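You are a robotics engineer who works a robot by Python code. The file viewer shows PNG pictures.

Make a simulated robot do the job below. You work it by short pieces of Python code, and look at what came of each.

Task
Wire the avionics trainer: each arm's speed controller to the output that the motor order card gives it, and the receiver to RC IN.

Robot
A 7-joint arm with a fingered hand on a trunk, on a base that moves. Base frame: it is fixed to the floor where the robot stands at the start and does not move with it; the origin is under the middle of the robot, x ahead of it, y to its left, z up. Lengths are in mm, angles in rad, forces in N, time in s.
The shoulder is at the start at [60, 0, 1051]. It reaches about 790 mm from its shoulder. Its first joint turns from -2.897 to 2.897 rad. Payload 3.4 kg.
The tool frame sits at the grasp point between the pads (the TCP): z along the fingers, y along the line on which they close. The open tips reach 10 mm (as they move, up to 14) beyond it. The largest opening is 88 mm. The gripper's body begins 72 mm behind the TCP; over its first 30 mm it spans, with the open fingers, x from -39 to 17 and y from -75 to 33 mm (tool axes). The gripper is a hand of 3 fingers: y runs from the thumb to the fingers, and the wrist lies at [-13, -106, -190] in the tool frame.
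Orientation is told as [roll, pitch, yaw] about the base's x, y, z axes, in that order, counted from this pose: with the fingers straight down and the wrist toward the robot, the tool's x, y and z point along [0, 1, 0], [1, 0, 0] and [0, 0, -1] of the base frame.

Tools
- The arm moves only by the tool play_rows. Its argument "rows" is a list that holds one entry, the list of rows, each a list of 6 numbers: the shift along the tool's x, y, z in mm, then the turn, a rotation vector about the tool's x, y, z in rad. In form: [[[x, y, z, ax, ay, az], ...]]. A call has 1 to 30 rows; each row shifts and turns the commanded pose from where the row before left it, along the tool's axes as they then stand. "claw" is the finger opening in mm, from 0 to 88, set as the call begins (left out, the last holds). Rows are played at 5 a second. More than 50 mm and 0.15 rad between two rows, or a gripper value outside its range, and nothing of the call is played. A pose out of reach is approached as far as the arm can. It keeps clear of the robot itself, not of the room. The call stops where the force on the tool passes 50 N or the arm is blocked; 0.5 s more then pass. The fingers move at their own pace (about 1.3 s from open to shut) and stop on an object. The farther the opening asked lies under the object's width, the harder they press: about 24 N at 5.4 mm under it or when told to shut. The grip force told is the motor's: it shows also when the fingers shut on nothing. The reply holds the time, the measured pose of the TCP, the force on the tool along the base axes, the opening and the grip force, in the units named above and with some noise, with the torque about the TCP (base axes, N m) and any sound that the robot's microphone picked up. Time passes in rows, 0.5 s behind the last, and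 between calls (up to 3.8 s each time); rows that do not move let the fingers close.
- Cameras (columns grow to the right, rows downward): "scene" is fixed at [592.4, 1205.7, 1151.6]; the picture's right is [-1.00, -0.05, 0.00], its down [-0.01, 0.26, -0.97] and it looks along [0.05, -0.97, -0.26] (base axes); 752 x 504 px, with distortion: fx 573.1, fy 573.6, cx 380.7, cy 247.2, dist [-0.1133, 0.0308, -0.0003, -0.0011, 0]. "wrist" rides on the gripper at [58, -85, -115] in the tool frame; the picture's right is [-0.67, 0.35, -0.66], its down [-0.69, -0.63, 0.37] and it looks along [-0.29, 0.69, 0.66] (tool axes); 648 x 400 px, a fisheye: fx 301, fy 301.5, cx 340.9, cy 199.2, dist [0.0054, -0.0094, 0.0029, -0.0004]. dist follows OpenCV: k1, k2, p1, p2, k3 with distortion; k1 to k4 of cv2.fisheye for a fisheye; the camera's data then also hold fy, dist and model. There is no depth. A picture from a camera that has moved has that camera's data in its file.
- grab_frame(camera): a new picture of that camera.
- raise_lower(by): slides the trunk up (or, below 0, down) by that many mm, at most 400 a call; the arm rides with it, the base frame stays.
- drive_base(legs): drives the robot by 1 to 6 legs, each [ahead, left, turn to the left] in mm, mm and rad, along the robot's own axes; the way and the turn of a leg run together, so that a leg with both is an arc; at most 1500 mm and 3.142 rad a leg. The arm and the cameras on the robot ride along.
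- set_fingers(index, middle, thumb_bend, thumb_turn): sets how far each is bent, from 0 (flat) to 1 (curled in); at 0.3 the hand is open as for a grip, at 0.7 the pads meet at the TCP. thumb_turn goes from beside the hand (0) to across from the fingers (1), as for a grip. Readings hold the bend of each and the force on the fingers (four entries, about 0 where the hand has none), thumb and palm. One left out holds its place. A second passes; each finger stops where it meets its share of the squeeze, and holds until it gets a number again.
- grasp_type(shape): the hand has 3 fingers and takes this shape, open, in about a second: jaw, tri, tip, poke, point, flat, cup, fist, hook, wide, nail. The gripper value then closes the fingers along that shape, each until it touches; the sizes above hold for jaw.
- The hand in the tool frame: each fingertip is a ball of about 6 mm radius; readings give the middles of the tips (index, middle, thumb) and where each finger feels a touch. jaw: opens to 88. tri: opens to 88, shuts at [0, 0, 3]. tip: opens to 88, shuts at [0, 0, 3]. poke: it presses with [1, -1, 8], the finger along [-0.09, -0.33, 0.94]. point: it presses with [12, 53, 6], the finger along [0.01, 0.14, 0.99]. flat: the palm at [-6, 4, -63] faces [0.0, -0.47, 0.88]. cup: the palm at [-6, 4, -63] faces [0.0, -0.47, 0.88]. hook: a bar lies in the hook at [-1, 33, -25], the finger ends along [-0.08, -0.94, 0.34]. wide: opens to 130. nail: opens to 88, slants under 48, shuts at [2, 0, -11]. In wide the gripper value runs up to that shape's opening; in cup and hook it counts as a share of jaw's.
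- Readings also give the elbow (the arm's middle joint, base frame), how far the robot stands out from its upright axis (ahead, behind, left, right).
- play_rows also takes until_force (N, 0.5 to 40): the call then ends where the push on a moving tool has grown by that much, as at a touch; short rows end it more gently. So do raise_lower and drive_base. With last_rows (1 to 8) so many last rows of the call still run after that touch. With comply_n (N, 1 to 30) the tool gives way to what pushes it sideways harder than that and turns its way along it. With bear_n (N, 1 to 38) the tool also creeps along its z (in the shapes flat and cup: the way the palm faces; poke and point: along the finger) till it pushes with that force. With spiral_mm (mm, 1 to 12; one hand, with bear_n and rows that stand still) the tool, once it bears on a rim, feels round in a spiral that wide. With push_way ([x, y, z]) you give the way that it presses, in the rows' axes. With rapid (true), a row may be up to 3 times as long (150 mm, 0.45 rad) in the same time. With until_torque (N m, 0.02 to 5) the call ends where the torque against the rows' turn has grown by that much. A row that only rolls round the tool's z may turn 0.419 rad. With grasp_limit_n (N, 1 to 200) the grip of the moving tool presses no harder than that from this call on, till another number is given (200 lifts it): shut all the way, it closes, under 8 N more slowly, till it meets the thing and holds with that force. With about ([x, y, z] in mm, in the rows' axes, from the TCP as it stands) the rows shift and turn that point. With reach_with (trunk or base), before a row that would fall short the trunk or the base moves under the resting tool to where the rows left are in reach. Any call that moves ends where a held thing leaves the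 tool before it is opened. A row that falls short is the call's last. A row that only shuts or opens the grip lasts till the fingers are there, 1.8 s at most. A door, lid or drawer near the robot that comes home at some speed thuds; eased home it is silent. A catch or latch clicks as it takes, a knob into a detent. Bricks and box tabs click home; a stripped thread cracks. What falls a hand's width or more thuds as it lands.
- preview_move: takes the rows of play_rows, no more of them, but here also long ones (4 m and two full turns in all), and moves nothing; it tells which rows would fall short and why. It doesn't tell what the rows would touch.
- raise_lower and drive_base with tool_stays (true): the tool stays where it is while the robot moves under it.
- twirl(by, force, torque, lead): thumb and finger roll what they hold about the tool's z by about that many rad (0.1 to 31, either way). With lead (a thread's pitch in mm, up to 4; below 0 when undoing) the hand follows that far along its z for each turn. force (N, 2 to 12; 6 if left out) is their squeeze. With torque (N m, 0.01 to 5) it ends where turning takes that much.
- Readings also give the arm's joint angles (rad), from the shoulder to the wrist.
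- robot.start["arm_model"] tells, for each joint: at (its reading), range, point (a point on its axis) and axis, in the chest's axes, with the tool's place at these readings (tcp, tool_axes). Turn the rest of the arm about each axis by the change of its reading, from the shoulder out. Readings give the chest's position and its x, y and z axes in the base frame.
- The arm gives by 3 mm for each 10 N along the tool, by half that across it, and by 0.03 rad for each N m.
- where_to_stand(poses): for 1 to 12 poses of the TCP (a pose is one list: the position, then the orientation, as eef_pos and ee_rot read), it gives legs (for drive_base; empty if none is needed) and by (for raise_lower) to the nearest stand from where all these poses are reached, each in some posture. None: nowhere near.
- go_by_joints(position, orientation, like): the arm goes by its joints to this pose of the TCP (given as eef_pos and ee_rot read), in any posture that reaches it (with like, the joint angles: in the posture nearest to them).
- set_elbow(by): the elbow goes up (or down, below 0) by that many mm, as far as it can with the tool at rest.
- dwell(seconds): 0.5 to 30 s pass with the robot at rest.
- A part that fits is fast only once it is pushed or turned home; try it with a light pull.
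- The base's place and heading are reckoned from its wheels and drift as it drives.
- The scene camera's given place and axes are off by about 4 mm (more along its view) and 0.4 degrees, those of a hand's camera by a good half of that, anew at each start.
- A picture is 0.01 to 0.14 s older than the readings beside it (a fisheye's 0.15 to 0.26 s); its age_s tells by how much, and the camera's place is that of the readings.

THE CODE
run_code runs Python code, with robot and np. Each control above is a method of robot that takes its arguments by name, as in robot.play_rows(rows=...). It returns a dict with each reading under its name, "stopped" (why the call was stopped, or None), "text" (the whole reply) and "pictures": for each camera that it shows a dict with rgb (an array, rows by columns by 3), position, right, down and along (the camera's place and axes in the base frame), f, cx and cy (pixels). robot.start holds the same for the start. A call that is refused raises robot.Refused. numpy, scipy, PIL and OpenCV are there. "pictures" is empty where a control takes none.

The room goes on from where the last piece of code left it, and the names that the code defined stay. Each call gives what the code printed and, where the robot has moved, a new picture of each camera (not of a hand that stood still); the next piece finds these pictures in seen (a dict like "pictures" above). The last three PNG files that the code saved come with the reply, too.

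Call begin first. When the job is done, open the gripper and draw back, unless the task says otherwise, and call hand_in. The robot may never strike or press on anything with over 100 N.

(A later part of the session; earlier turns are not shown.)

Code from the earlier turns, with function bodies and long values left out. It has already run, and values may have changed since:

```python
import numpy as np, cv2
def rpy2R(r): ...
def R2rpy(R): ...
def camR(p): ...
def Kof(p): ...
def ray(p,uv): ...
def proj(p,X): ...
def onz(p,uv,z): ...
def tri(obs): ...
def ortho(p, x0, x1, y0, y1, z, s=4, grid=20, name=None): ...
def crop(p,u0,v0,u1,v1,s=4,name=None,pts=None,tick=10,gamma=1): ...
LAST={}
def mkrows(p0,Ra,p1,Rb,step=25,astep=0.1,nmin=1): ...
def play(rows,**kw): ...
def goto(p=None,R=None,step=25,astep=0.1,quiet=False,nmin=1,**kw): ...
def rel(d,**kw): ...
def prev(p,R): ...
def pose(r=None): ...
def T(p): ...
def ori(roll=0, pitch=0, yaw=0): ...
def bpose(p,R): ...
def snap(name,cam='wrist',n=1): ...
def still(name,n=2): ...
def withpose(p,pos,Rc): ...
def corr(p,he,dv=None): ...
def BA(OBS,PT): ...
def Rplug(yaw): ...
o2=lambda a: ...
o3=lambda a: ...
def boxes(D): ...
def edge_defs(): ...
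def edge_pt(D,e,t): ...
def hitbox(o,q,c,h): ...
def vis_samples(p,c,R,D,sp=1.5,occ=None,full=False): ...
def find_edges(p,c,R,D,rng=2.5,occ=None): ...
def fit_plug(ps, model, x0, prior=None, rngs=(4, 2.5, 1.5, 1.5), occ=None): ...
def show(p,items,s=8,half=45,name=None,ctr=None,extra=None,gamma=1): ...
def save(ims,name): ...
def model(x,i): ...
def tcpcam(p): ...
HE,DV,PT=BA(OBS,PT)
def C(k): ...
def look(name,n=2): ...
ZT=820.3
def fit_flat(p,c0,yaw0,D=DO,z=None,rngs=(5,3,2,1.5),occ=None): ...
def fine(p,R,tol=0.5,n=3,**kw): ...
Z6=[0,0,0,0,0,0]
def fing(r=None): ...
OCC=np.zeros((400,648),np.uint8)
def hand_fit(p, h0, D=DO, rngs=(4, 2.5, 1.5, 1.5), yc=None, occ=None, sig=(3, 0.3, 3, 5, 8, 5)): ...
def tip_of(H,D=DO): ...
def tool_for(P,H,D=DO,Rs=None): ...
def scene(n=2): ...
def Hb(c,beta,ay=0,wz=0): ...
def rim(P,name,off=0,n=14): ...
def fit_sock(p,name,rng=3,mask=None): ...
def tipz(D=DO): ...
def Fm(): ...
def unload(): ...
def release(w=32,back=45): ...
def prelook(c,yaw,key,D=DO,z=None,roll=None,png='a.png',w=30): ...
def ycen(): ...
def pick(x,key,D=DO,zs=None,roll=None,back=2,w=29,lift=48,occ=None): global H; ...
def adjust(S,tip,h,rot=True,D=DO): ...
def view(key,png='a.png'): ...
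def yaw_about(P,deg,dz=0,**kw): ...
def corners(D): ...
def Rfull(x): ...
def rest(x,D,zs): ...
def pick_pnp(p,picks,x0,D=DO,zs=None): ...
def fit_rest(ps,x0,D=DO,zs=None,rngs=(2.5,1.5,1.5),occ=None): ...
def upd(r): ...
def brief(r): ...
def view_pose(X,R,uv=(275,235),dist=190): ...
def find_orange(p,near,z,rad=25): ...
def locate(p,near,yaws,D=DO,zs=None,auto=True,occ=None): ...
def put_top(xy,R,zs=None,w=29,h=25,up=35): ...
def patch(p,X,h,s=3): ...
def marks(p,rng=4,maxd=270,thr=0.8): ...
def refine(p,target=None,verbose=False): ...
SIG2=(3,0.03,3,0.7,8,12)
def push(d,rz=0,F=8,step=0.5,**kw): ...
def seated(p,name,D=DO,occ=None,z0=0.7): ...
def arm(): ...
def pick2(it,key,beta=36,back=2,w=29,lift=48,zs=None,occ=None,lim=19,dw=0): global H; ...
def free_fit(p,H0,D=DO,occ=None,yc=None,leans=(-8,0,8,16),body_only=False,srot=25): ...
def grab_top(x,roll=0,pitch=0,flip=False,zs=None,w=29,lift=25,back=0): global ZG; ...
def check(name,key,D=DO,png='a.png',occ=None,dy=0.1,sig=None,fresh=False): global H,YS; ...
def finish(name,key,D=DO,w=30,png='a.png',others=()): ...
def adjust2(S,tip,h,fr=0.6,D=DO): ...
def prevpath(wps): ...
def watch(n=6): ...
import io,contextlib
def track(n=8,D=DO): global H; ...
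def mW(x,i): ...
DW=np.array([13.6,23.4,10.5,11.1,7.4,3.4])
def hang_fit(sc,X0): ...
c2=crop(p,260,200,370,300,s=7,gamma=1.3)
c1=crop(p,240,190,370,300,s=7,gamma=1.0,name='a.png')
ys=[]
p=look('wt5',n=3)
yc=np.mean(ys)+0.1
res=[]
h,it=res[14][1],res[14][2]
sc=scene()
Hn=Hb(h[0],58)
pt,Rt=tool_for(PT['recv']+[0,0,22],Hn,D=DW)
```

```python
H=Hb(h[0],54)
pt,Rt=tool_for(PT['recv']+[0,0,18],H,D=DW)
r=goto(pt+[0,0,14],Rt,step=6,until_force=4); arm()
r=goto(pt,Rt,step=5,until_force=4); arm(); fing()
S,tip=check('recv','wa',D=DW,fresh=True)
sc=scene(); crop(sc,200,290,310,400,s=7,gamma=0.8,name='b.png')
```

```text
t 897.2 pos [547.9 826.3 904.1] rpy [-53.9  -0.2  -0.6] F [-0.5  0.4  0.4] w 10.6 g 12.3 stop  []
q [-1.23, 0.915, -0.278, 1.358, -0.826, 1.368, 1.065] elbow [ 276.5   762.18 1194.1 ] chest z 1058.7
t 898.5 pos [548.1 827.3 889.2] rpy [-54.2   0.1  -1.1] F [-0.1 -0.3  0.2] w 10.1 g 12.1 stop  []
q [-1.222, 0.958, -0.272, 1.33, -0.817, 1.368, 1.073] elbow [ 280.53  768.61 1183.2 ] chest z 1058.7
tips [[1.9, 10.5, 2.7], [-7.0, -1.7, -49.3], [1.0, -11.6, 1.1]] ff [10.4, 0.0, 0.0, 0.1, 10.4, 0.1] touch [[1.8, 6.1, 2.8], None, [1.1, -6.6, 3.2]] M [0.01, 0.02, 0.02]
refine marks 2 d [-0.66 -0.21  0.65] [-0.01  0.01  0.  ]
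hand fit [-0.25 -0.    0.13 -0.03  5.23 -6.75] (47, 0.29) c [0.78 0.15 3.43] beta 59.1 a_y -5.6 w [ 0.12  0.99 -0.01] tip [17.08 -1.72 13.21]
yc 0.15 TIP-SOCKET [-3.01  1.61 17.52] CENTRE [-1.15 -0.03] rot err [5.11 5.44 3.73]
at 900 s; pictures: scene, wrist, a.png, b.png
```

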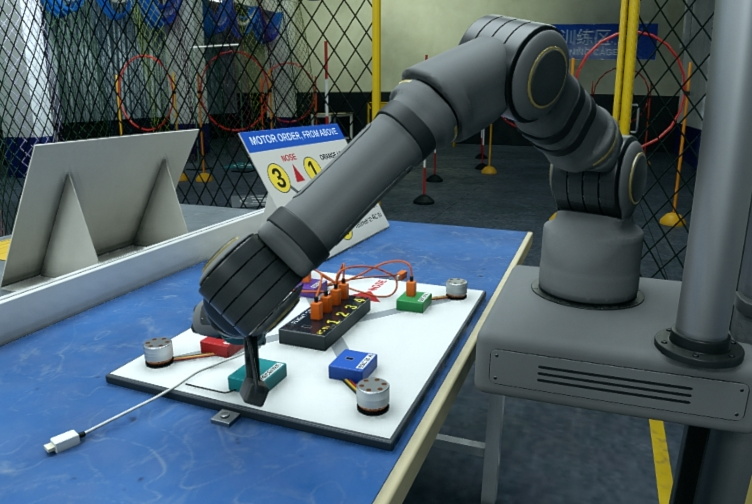

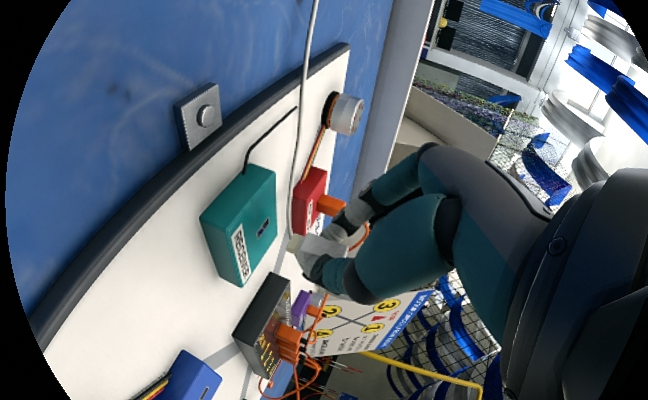

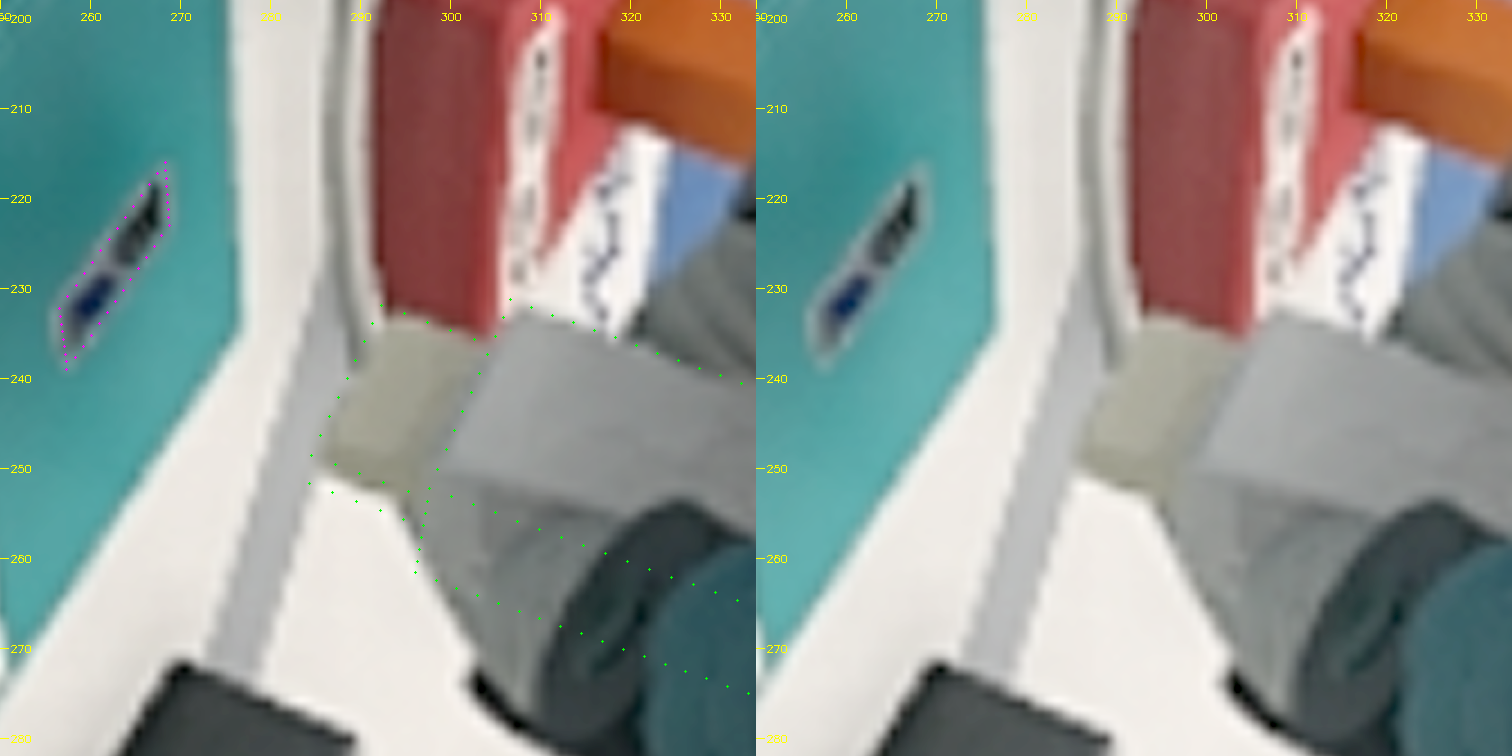

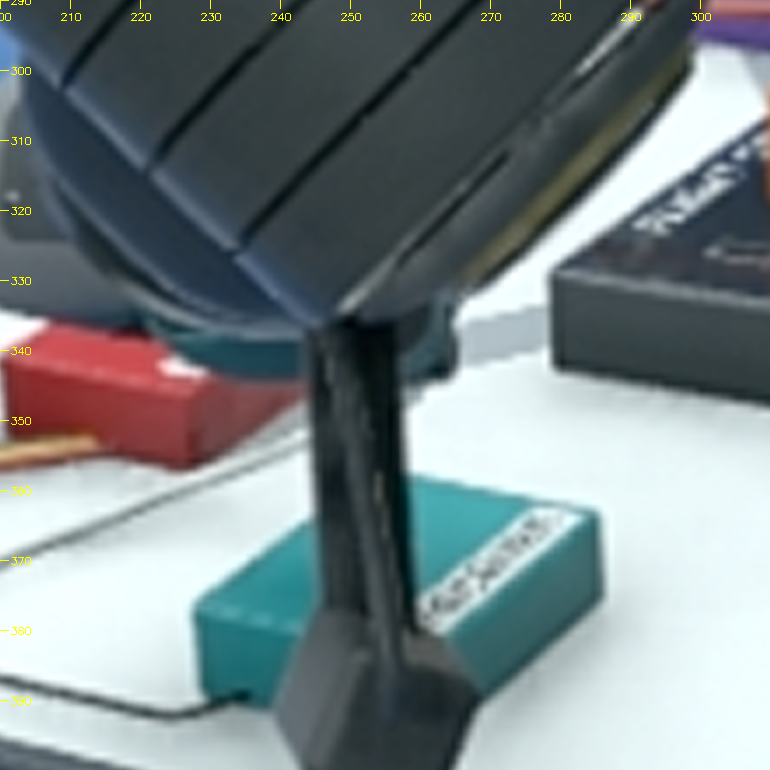

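```python
Rl=ori(33,0,-10)
wps=[([548,835,935],ori(-50,0,0)),([555,900,940],ori(-10,0,0)),([560,990,900],ori(25,0,-5)),([560,1025,855],Rl)]
prevpath(wps+[([560,1025,828],ori(53,0,-10))])
for p_,R_ in wps:
    r=goto(np.array(p_,float),R_,step=12); 
    if r['stopped']: break
arm(); fing()
p=look('wl'); H2,it=hand_fit(p,Hb([0.8,0.1,3.4],56),D=DW,yc=0.1,sig=SIG2); show(p,[it],name='a.png')
```

```text
7 every row is in reach
fingertips at the last pose, as now bent (base frame): [[856.0, 804.0, 830.0], [824.0, 768.0, 854.0], [837.0, 812.0, 829.0]]
t 901.4 pos [548.  834.1 936.8] rpy [-50.2   0.   -0. ] F [ 0.2 -0.   0.3] w 10.4 g 12.2 stop  []
t 903.6 pos [555.7 899.5 940.1] rpy [-9.7 -0.1 -0. ] F [-0.2 -0.3  0. ] w 10.4 g 11.7 stop  []
t 905.9 pos [559.8 991.7 899.1] rpy [25.   0.  -4.8] F [ 0.3 -0.2 -0.4] w 10.1 g 11.8 stop  []
t 907.6 pos [ 558.4 1023.4  856.3] rpy [ 32.9   0.2 -10. ] F [0.3 0.6 0.4] w 10.8 g 12.2 stop  []
q [-1.482, 0.927, -0.634, 1.593, -0.611, 0.087, 2.189] elbow [ 237.69  775.17 1193.4 ] chest z 1058.7
tips [[1.9, 10.5, 2.7], [-7.0, -1.7, -49.3], [2.8, -10.6, 1.9]] ff [11.0, 0.1, 0.0, 0.0, 10.9, 0.0] touch [[2.0, 6.3, 2.9], None, [1.7, -6.7, 2.8]] M [0.0, -0.03, 0.02]
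hand fit [ 0.95  0.   -0.1   0.12 -3.69  4.54] (63, 0.17) c [1.75 0.1  3.3 ] beta 52.2 a_y 3.6 w [-0.08  1.   -0.  ] tip [16.82  1.3  14.98]
at 908 s; pictures: scene, wrist, a.png
```

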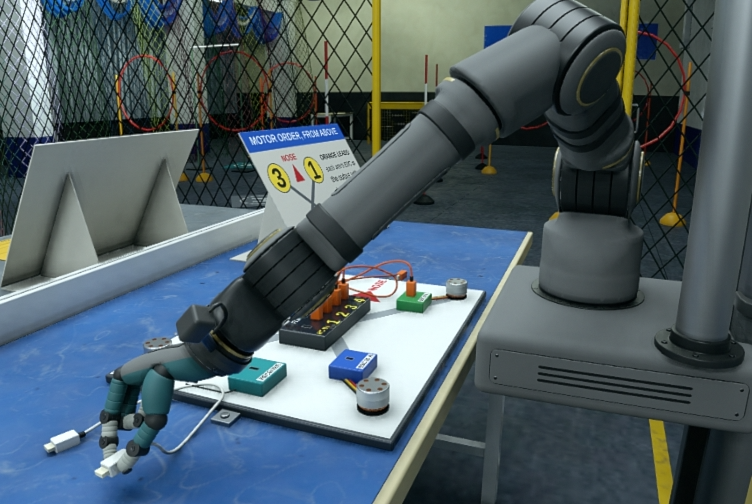

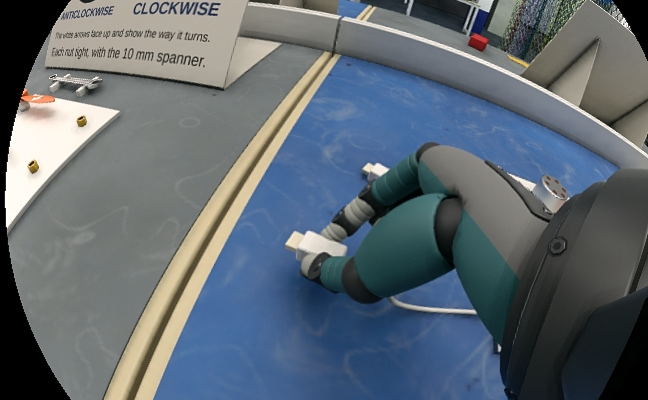

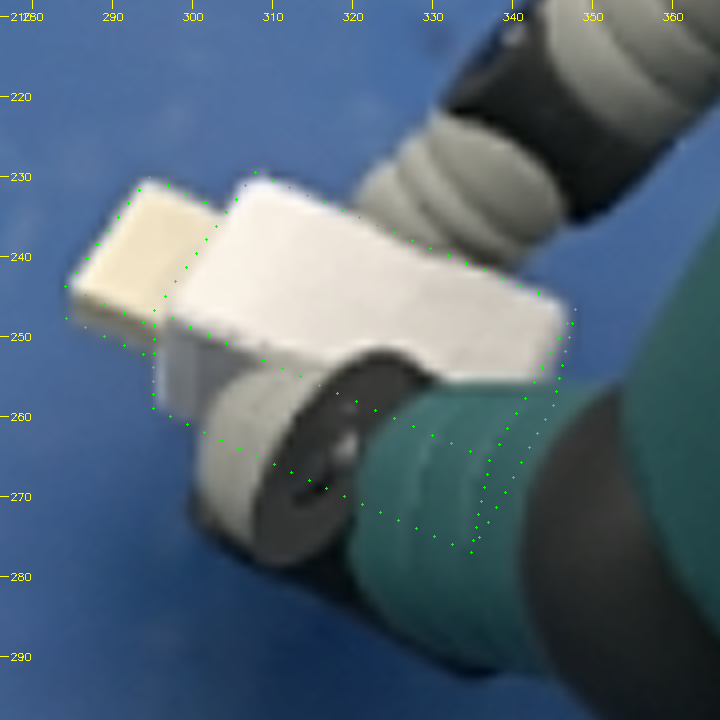

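```python
Rl=ori(38,0,-10)
r=goto(np.array([560,1025,838.]),Rl,step=5,until_force=3)
r=goto(np.array([560,1025,825.]),Rl,step=0.8,until_force=1.6); fing()
r=play([Z6]*4,claw=28); brief(r)
rel([0,0,22],step=5)
X=np.array([560,1027,ZT+5.4]); Rg=ori(50,0,-12); pv=view_pose(X,Rg,uv=(305,245),dist=195); print(pv)
r=goto(pv,Rg,step=8,until_force=4); arm()
p=look('wv2'); x,it=locate(p,X,[-20,-10,0],D=DW,auto=False); show(p,[it],name='a.png')
```

```text
t 909.6 pos [ 562.9 1024.5  836.3] rpy [ 37.8  -0.1 -10.1] F [-0.5  0.   0.4] w 10.3 g 11.7 stop  []
t 913.0 pos [ 559.6 1026.6  829.2] rpy [ 38.2   0.1 -10.2] F [-0.5  0.4  0.3] w 10.3 g 12.3 stop stopped in row 14: the force on the tool changed by as much  []
tips [[1.9, 10.5, 2.7], [-7.0, -1.7, -49.3], [3.0, -11.2, 2.6]] ff [10.6, 0.1, 0.1, 0.0, 10.7, 0.1] touch [[1.7, 6.5, 2.6], None, [1.3, -7.3, 2.7]] M [0.0, 0.0, 0.01]
t 915.1 pos [ 560.1 1025.2  829.8] rpy [ 38.4   0.1 -10. ] F [0.4 0.6 3.2] w 28.0 g 0.0 stop  []
t 916.6 pos [ 558.1 1026.5  850.3] rpy [ 38.3   0.1 -10.2] F [-0.1  0.3  0.2] w 28.7 g 0.0 stop  []
[ 535.27 1004.83  849.38]
t 918.5 pos [ 537.1 1004.3  849.2] rpy [ 50.   -0.1 -12. ] F [-0.5  0.3  0.1] w 28.7 g 0.0 stop  []
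q [-1.876, 1.222, -1.033, 1.878, -0.185, -0.375, 2.403] elbow [ 147.53  801.32 1129.5 ] chest z 1057.7
located [ 560.75 1027.59   -4.32] (42, 0.44)
at 919 s; pictures: scene, wrist, a.png
```

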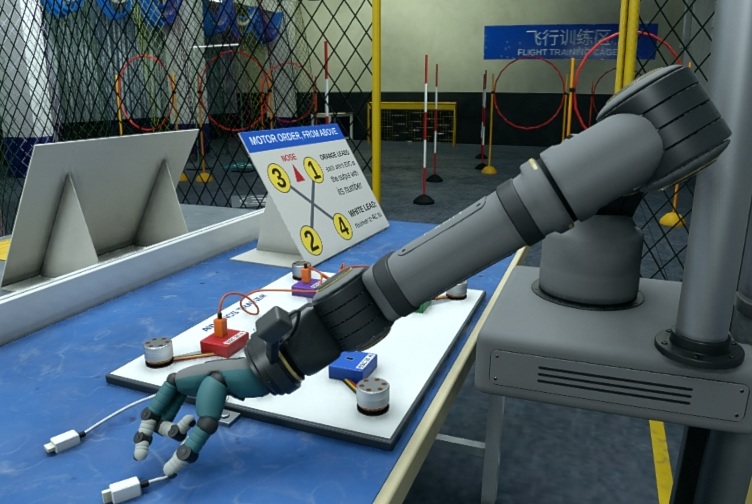

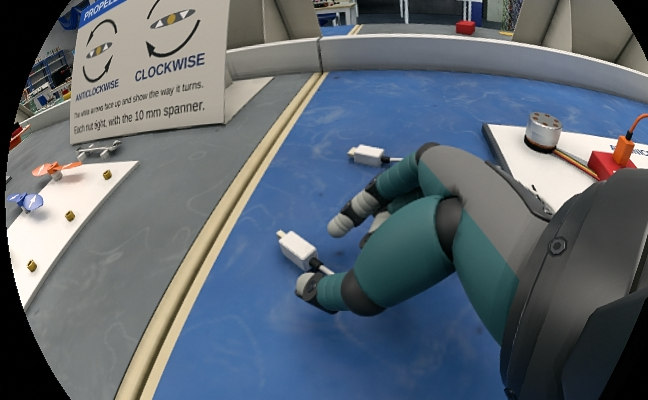

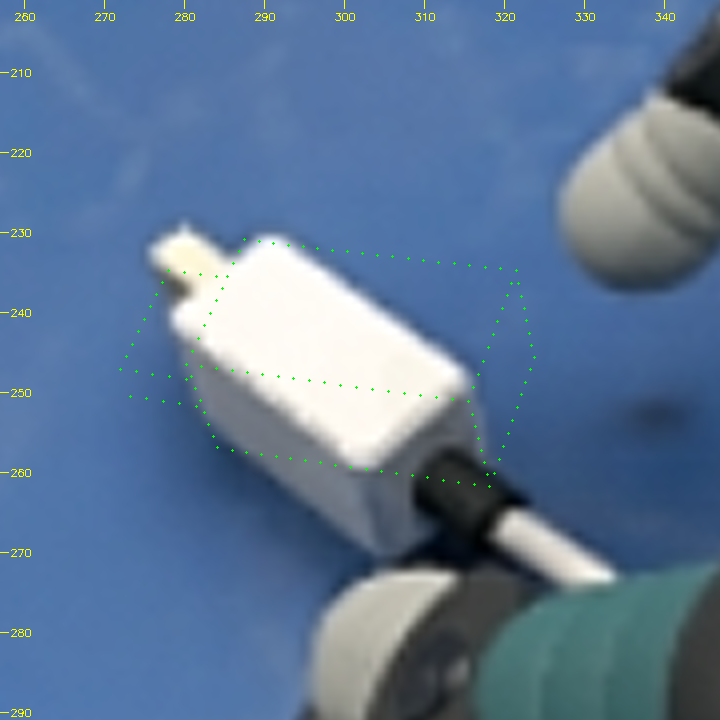

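```python
r=rel([0,0,70],step=15)
r=robot.set_elbow(by=120); upd(r); brief(r); arm()
sc=scene(); ortho(sc,440,760,800,1080,ZT+3,3,20,'a.png')
xb,q,itb=fit_flat(p,[672,985],-18,D=DW); print(xb,q)
```

```text
t 920.5 pos [ 536.7 1003.4  920. ] rpy [ 50.    0.1 -11.8] F [ 0.3 -1.2  0.6] w 28.7 g 0.1 stop  []
t 922.5 pos [ 536.6 1003.5  920.3] rpy [ 50.   -0.1 -11.9] F [-0.5 -0.5  0.1] w 28.7 g 0.1 stop  ['out of reach, approached as far as the arm can: row 1']
q [-1.084, 0.569, -0.087, 1.93, 0.792, -0.463, 0.628] elbow [ 274.16  701.58 1257.6 ] chest z 1058.6
[678.19 986.07  -4.36] (40, 0.38)
at 923 s; pictures: scene, wrist, a.png
```

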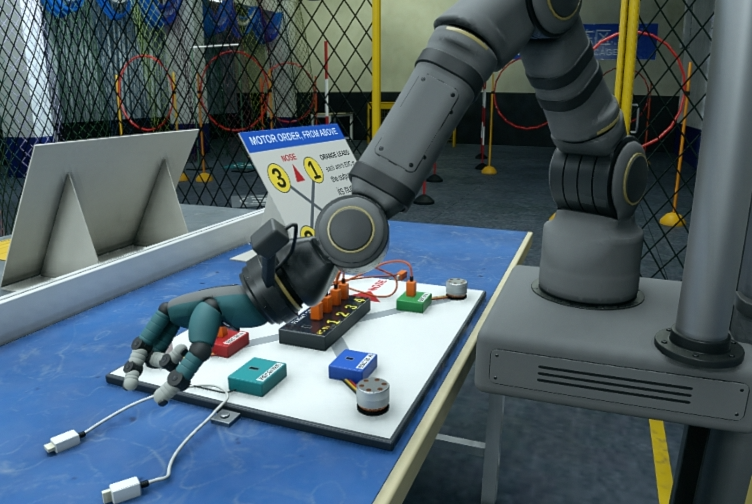

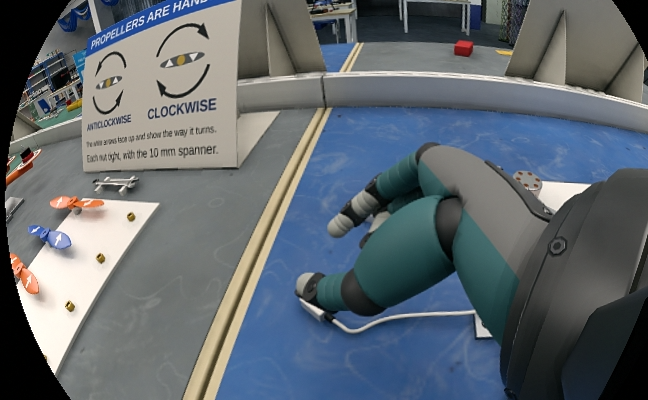

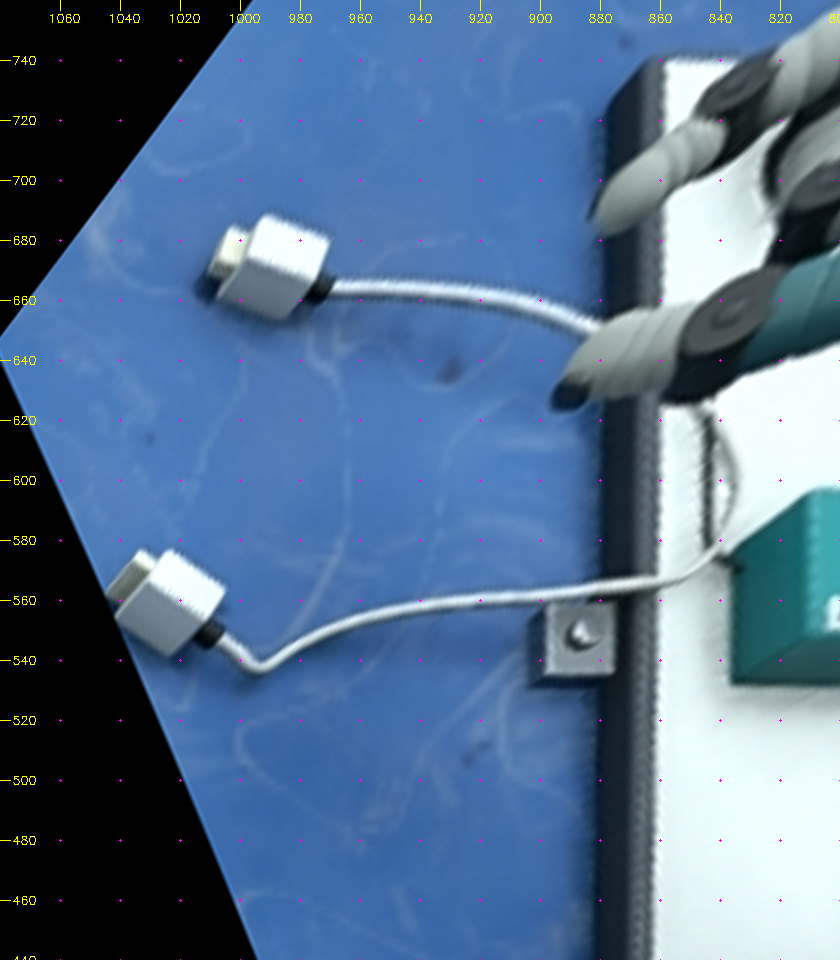

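```python
X=np.array([669,990,ZT+5.4]); Rg=ori(53,0,-20); pv=view_pose(X,Rg,uv=(305,245),dist=195); print(pv)
prevpath([(pv+[0,0,60],Rg),(pv,Rg),(X,Rg)])
r=goto(pv+[0,0,60],Rg,step=15); arm()
r=goto(pv,Rg,step=8,until_force=4); arm()
p=look('wb'); x,it=locate(p,X,[-30,-20,-10],D=DW,auto=False); show(p,[it],name='a.png')
```

```text
[641.01 970.36 847.95]
3 every row is in reach
fingertips at the last pose, as now bent (base frame): [[957.0, 730.0, 823.0], [915.0, 713.0, 844.0], [923.0, 754.0, 824.0]]
t 924.6 pos [641.  971.3 906.6] rpy [ 53.2  -0.1 -19.7] F [ 0.   0.3 -0.2] w 28.7 g 0.1 stop  []
q [-0.887, 0.731, -0.091, 1.73, 0.663, -0.433, 0.749] elbow [ 322.15  708.12 1231.3 ] chest z 1058.6
t 927.5 pos [641.7 969.6 848.8] rpy [ 53.1  -0.2 -20.3] F [0.3 0.2 0.6] w 28.7 g 0.1 stop  []
q [-0.845, 0.894, -0.04, 1.674, 0.583, -0.539, 0.829] elbow [ 346.17  717.7  1196.9 ] chest z 1058.6
located [666.42 993.34 -20.81] (96, 0.14)
at 928 s; pictures: scene, wrist, a.png
```

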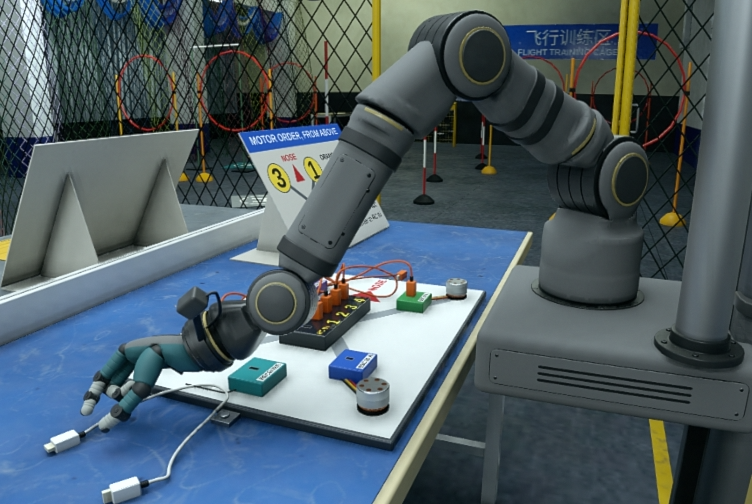

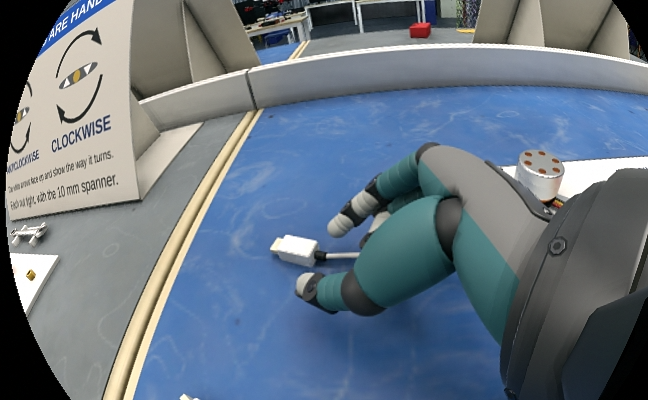

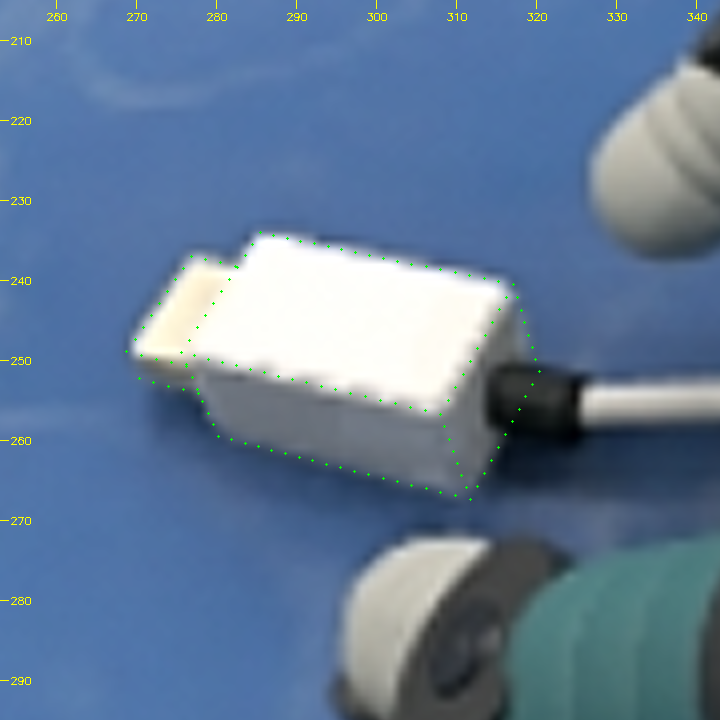

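```python
ok=pick2(it,'wbp',beta=36,w=27,back=1.5,lim=17); print(ok)
pt,Rt=tool_for(PT['RC']+[0,0,20],Hb([0.5,0.1,3.5],36),D=DW)
wps=[([650,930,920],ori(35,0,-12)),([610,840,935],ori(0,0,-5)),([585,750,930],ori(-28,0,0)),(pt+[8,3,22],Rt)]
prevpath(wps+[(pt,Rt),(pt-[0,0,28],Rt)])
```

```text
grasp pose [665.48 989.75 828.6 ] [ 54.     0.   -20.81]
t 932.1 pos [665.6 989.3 835.1] rpy [ 54.    0.  -20.9] F [-0.2 -0.1 -0.5] w 27.9 g 0.0 stop  []
q [-0.846, 1.014, -0.052, 1.489, 0.637, -0.489, 0.789] elbow [ 355.41  733.79 1166.4 ] chest z 1058.6
t 935.1 pos [665.6 990.  828.9] rpy [ 53.9   0.1 -20.8] F [-0.3  0.6  1. ] w 27.2 g 0.2 stop stopped in row 11: the force on the tool changed by as much  []
tips [[-0.4, 19.5, 3.8], [-7.4, -2.3, -40.3], [-0.2, -20.1, 2.1]] ff [0.0, 0.0, 0.0, 0.1, 0.1, 0.0] touch None M [0.02, 0.0, -0.02]
t 937.5 pos [665.7 990.1 829.2] rpy [ 53.9   0.  -20.8] F [-0.5 -0.3  0.1] w 8.3 g 17.1 stop  []
tips [[0.9, 8.7, 3.1], [-7.3, -2.5, -47.2], [0.7, -13.5, 2.3]] ff [15.5, 0.1, 0.0, 0.0, 15.7, 0.0] touch [[1.2, 5.4, 2.6], None, [-0.1, -9.1, 1.8]] M [0.02, 0.04, 0.01]
t 939.3 pos [666.6 989.6 878.2] rpy [ 53.9   0.  -20.8] F [-0.3 -0.1 -0.1] w 8.3 g 16.8 stop  []
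tips [[0.9, 8.7, 3.1], [-7.5, -2.1, -49.0], [0.3, -11.7, 2.0]] ff [16.1, 0.1, 0.0, 0.0, 16.1, 0.0] touch [[1.3, 5.2, 2.8], None, [-0.5, -8.9, 2.2]] M [0.03, 0.01, 0.04]
hand fit [ 0.3   0.   -1.11  0.04 -1.01 -1.  ] (59, 0.25) c [ 0.3  -2.15  2.89] beta 35.0 a_y -0.6 w [0.02 1.   0.  ] tip [11.25 -2.35 18.53]
True
8 every row is in reach
fingertips at the last pose, as now bent (base frame): [[739.0, 500.0, 865.0], [738.0, 525.0, 912.0], [721.0, 506.0, 866.0]]
at 940 s; pictures: scene, wrist, a.png
```

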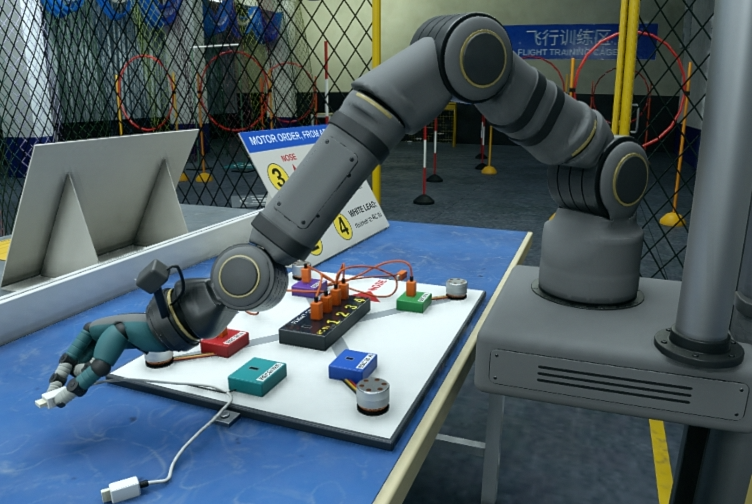

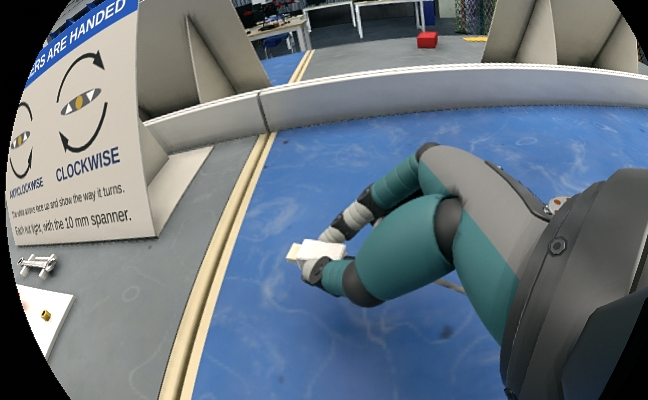

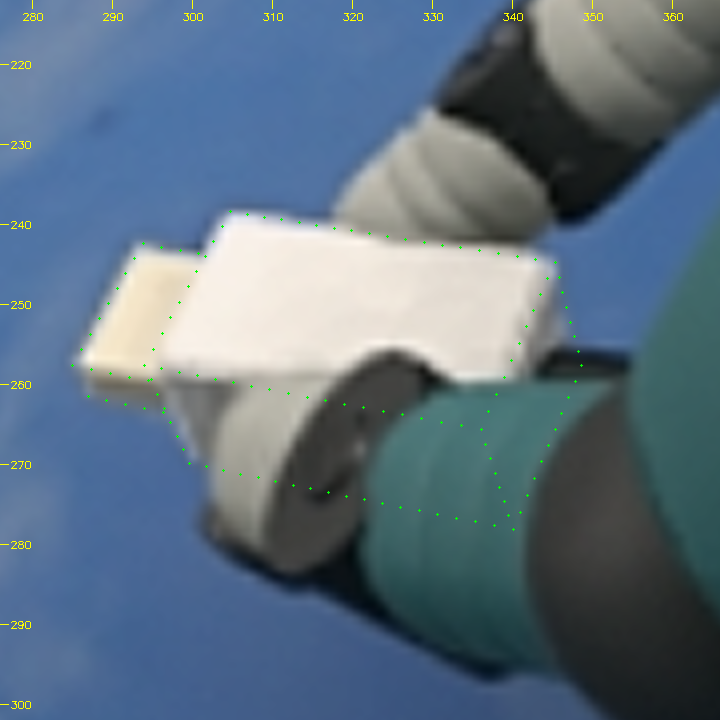

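```python
pt,Rt=tool_for(PT['RC']+[0,0,20],H,D=DW)
wps[-1]=(pt+[8,3,22],Rt)
for p_,R_ in wps:
    r=goto(np.array(p_,float),R_,step=12); arm()
    if r['stopped']: break
fing()
```

```text
t 942.4 pos [648.5 929.9 919.5] rpy [ 34.7   0.1 -12. ] F [0.1 0.6 0.6] w 8.3 g 17.2 stop  []
q [-1.129, 0.686, -0.52, 1.684, 0.833, 0.031, 0.436] elbow [ 291.84  714.59 1242.  ] chest z 1058.6
t 944.8 pos [610.8 840.1 933.9] rpy [ 0.5  0.  -4.9] F [-0.1  0.6  0.7] w 8.3 g 16.8 stop  []
q [-1.581, 0.792, -1.122, 1.728, 0.454, 0.539, 0.525] elbow [ 221.81  750.66 1232.1 ] chest z 1058.6
t 947.0 pos [585.9 750.2 930.3] rpy [-28.1   0.1  -0.1] F [0.5 0.2 0.2] w 8.3 g 16.6 stop  []
q [-1.749, 0.944, -1.292, 1.857, 0.234, 0.656, 0.414] elbow [ 189.31  773.12 1203.4 ] chest z 1058.5
t 948.5 pos [554.  702.  919.2] rpy [-35.2  -0.7  -1.7] F [-0.1 -0.  -1.1] w 7.3 g 17.4 stop  []
q [-1.874, 1.0, -1.347, 2.039, 0.182, 0.618, 0.449] elbow [ 158.91  777.56 1195.  ] chest z 1058.5
tips [[0.9, 8.7, 3.1], [-7.5, -2.1, -49.0], [-0.1, -12.2, 2.4]] ff [16.4, 0.0, 0.2, 0.0, 16.4, 0.0] touch [[1.5, 5.2, 2.7], None, [0.9, -8.9, 1.9]] M [0.0, 0.01, 0.04]
at 949 s; pictures: scene, wrist
```

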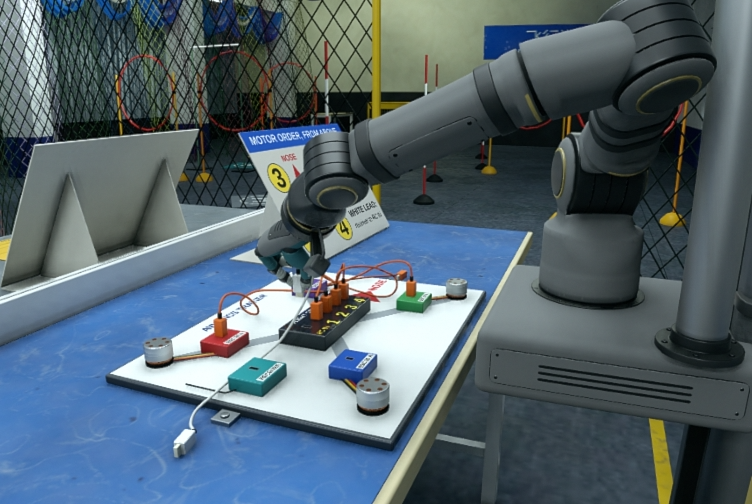

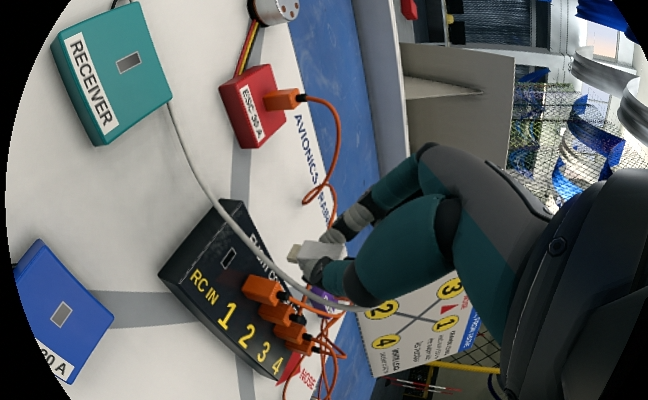

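```python
r=robot.set_elbow(by=90); upd(r); brief(r); arm()
p=look('wc'); p,_=refine(p); sc=scene()
crop(p,150,90,400,350,s=4,name='a.png',gamma=0.8); crop(sc,160,240,360,470,s=4,name='b.png')
```

```text
t 950.2 pos [553.9 702.2 919.3] rpy [-35.2  -0.5  -1.6] F [-0.6 -0.5 -0.5] w 7.3 g 17.8 stop  []
q [-1.396, 0.464, -0.684, 2.04, -0.85, 0.803, 1.22] elbow [ 239.43  685.43 1280.  ] chest z 1058.5
refine marks 7 d [-0.7   1.92 -0.32] [-0.13 -0.01  0.08]
at 951 s; pictures: scene, wrist, a.png, b.png
```

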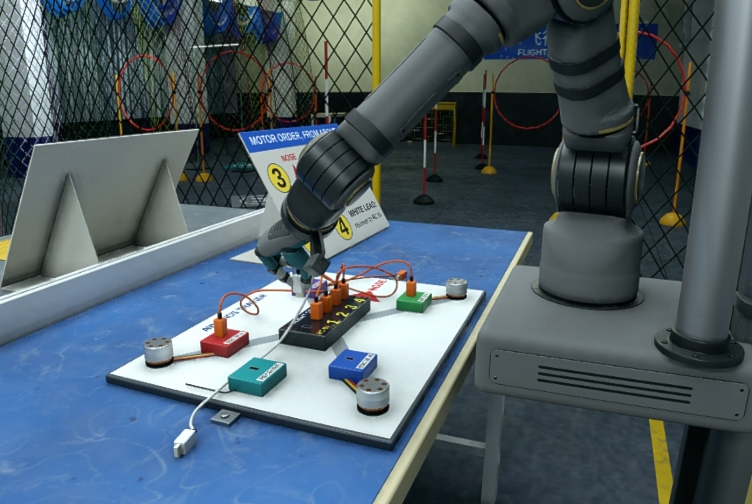

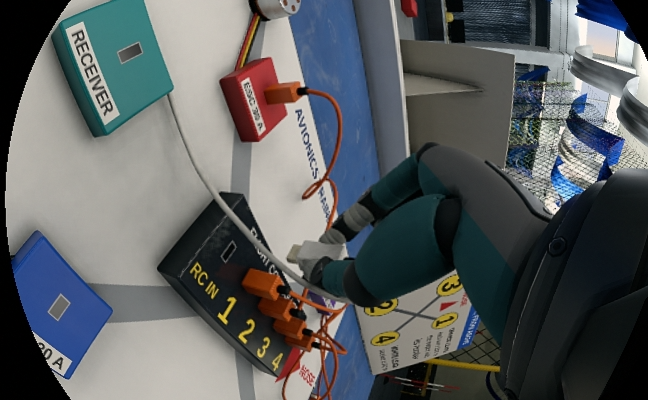

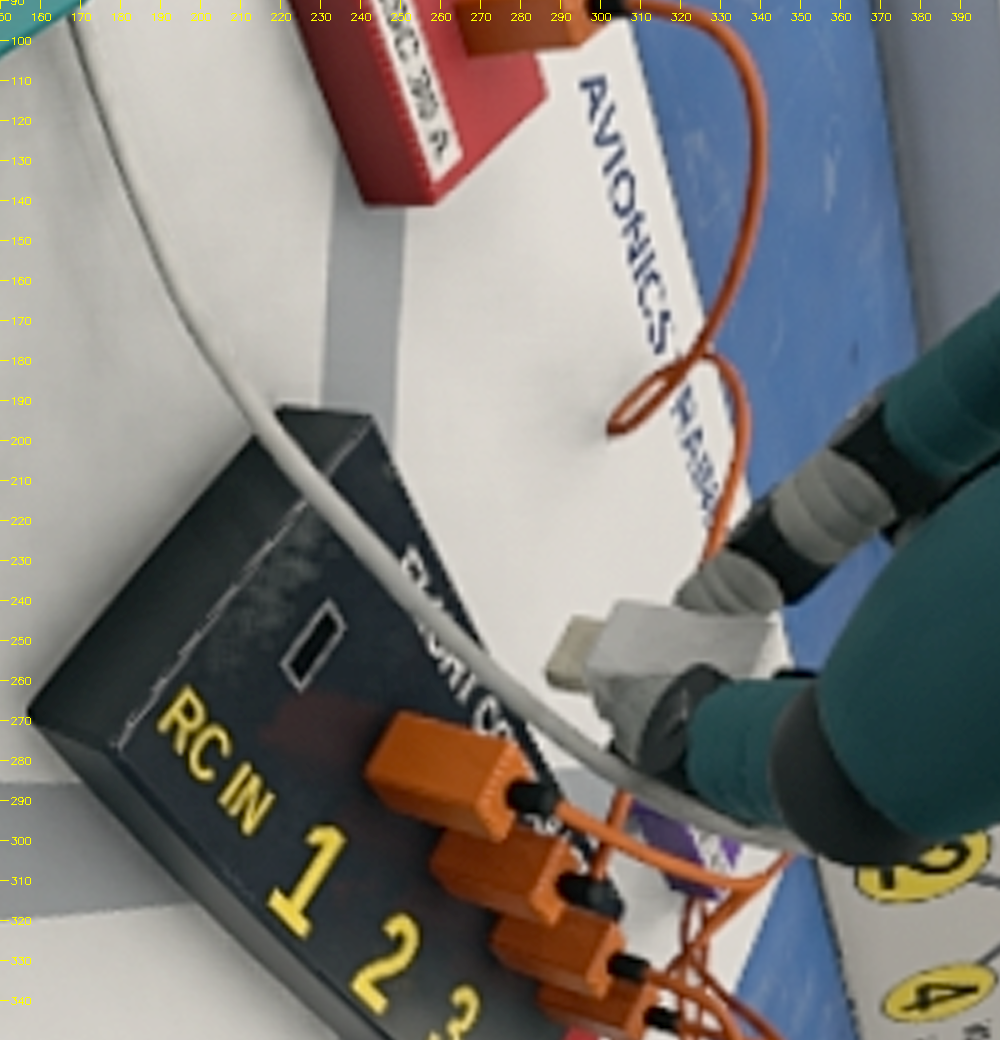

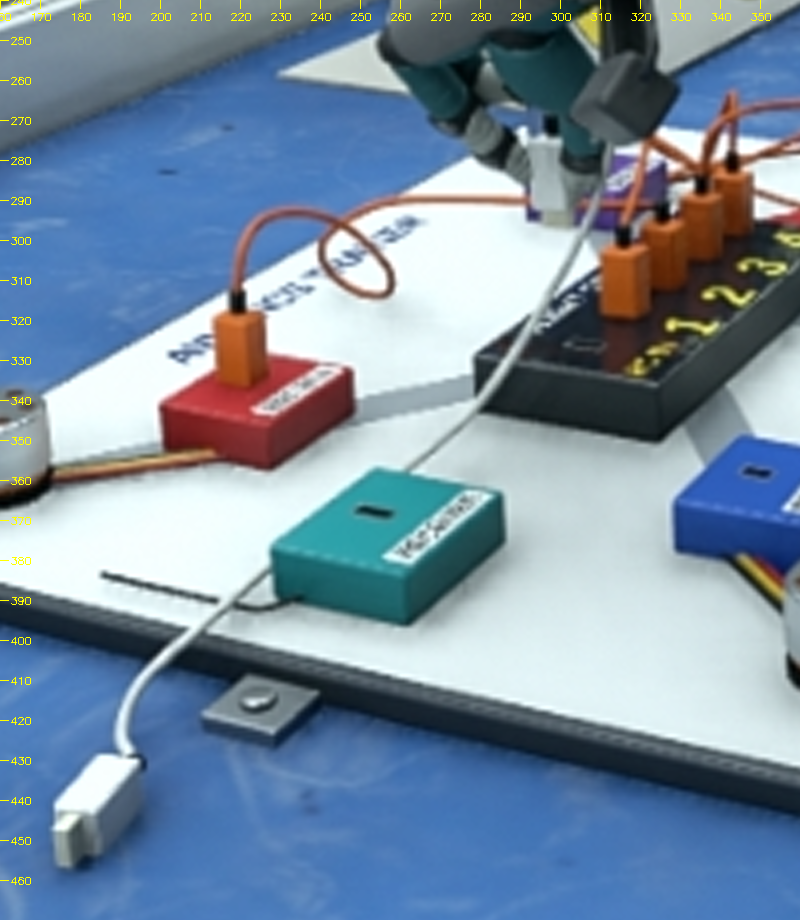

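```python
def curve3d(pa,pts_a,pb,pts_b):
    pb_=np.array(pts_b,float); t=np.linspace(0,len(pb_)-1,200)
    cb=np.c_[np.interp(t,range(len(pb_)),pb_[:,0]),np.interp(t,range(len(pb_)),pb_[:,1])]
    rb=ray(pb,cb)
    for q in pts_a:
        ra=ray(pa,np.array([q],float))[0]; best=None
        for r_ in rb:
            A=np.c_[ra,-r_]; s,*_=np.linalg.lstsq(A,pb['position']-pa['position'],rcond=None)
            X1=pa['position']+s[0]*ra; X2=pb['position']+s[1]*r_; d=np.linalg.norm(X1-X2)
            if best is None or d<best[0]: best=(d,X1)
        print(q,best[1].round(1),round(best[0],1))
curve3d(p,[(170,105),(190,158),(215,194),(230,212),(250,238),(270,256),(290,274),(310,285),(330,295),(345,300)],sc,[(261,358),(272,349),(282,339),(292,324),(300,308),(307,295),(311,285),(312,277)])
print(pose()[0], onz(sc,np.array([[184,441]]),ZT+7))
```

```text
(170, 105) [561.2 790.2 846.5] 1.7
(190, 158) [554.9 761.2 851.5] 0.1
(215, 194) [555.7 736.1 855.9] 0.0
(230, 212) [555.  723.8 861.4] 0.0
(250, 238) [532.3 734.3 896.3] 0.0
(270, 256) [535.3 718.8 899.2] 0.0
(290, 274) [530.4 714.9 911.6] 0.0
(310, 285) [554.1 665.2 897.1] 0.0
(330, 295) [552.  661.8 911.2] 0.4
(345, 300) [  28.4 1685.8 1294.2] 6.0
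[553.89 702.19 919.2 ] [[553.78 946.98 827.3 ]]
at 951 s; pictures: none, as the robot has not moved
```

```python
r=goto(pt+[-18,3,22],Rt,step=5,until_force=3)
r=goto(pt+[-18,3,-10],Rt,step=4,until_force=3); fing()
p=look('wc2'); sc=scene(); c1=crop(p,200,150,400,330,s=4,gamma=0.8); c2=crop(sc,250,260,370,368,s=6,gamma=0.8); save([c1,c2],'a.png')
```

```text
t 952.6 pos [529.  706.  916.1] rpy [-34.9  -0.6  -1.5] F [-0.3 -0.4  0.2] w 7.3 g 17.3 stop  []
t 954.7 pos [527.6 705.2 887.8] rpy [-35.1  -0.6  -1.6] F [ 0.3 -0.2  0.1] w 7.3 g 16.7 stop  []
tips [[0.9, 8.7, 3.1], [-7.5, -2.1, -49.0], [-0.1, -12.2, 2.4]] ff [16.3, 0.0, 0.1, 0.0, 16.3, 0.0] touch [[1.4, 5.1, 1.9], None, [-0.5, -9.2, 2.7]] M [0.01, 0.0, 0.01]
Traceback (most recent call last):
  File "code153", line 3, in <module>
    p=look('wc2'); sc=scene(); c1=crop(p,200,150,400,330,s=4,gamma=0.8); c2=crop(sc,250,260,370,368,s=6,gamma=0.8); save([c1,c2],'a.png')
                                                                                                                    ~~~~^^^^^^^^^^^^^^^^^
ValueError: all the input array dimensions except for the concatenation axis must match exactly, but along dimension 0, the array at index 0 has size 720 and the array at index 1 has size 648
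at 955 s; pictures: scene, wrist
```

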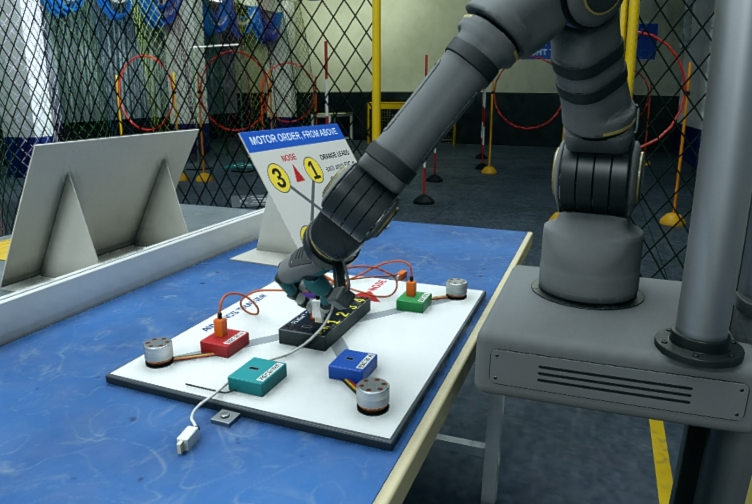

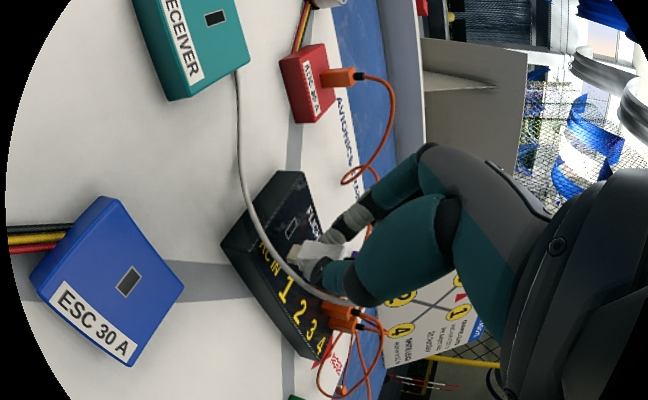

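```python
r=goto(pt+[0,0,-11],Rt,step=3,until_force=3); fing()
OCC2=cv2.dilate(OCC.astype(np.uint8),np.ones((1,1),np.uint8)).astype(OCC.dtype)
S,tip=check('RC','wb1',D=DW,fresh=True)
```

```text
t 957.1 pos [544.2 700.9 885.9] rpy [-35.   -0.5  -1.6] F [-0.1 -0.3  0.4] w 7.3 g 16.4 stop  []
tips [[0.9, 8.7, 3.1], [-7.5, -2.1, -49.0], [-0.1, -12.2, 2.4]] ff [16.4, 0.0, 0.0, 0.1, 16.3, 0.1] touch [[0.8, 5.3, 3.5], None, [0.2, -9.1, 1.4]] M [-0.02, 0.0, -0.03]
refine marks 5 d [-0.72  1.24 -0.49] [-0.25 -0.08  0.08]
hand fit [-0.18  0.    1.13 -0.04 -1.75  2.08] (55, 0.37) c [-0.05 -1.9   4.36] beta 33.2 a_y 1.2 w [-0.04  1.   -0.  ] tip [10.41 -1.5  20.33]
yc -1.9 TIP-SOCKET [-1.72 -1.31  8.14] CENTRE [-2.28 -0.64] rot err [-1.99 -1.73 -2.36]
at 959 s; pictures: scene, wrist, a.png
```

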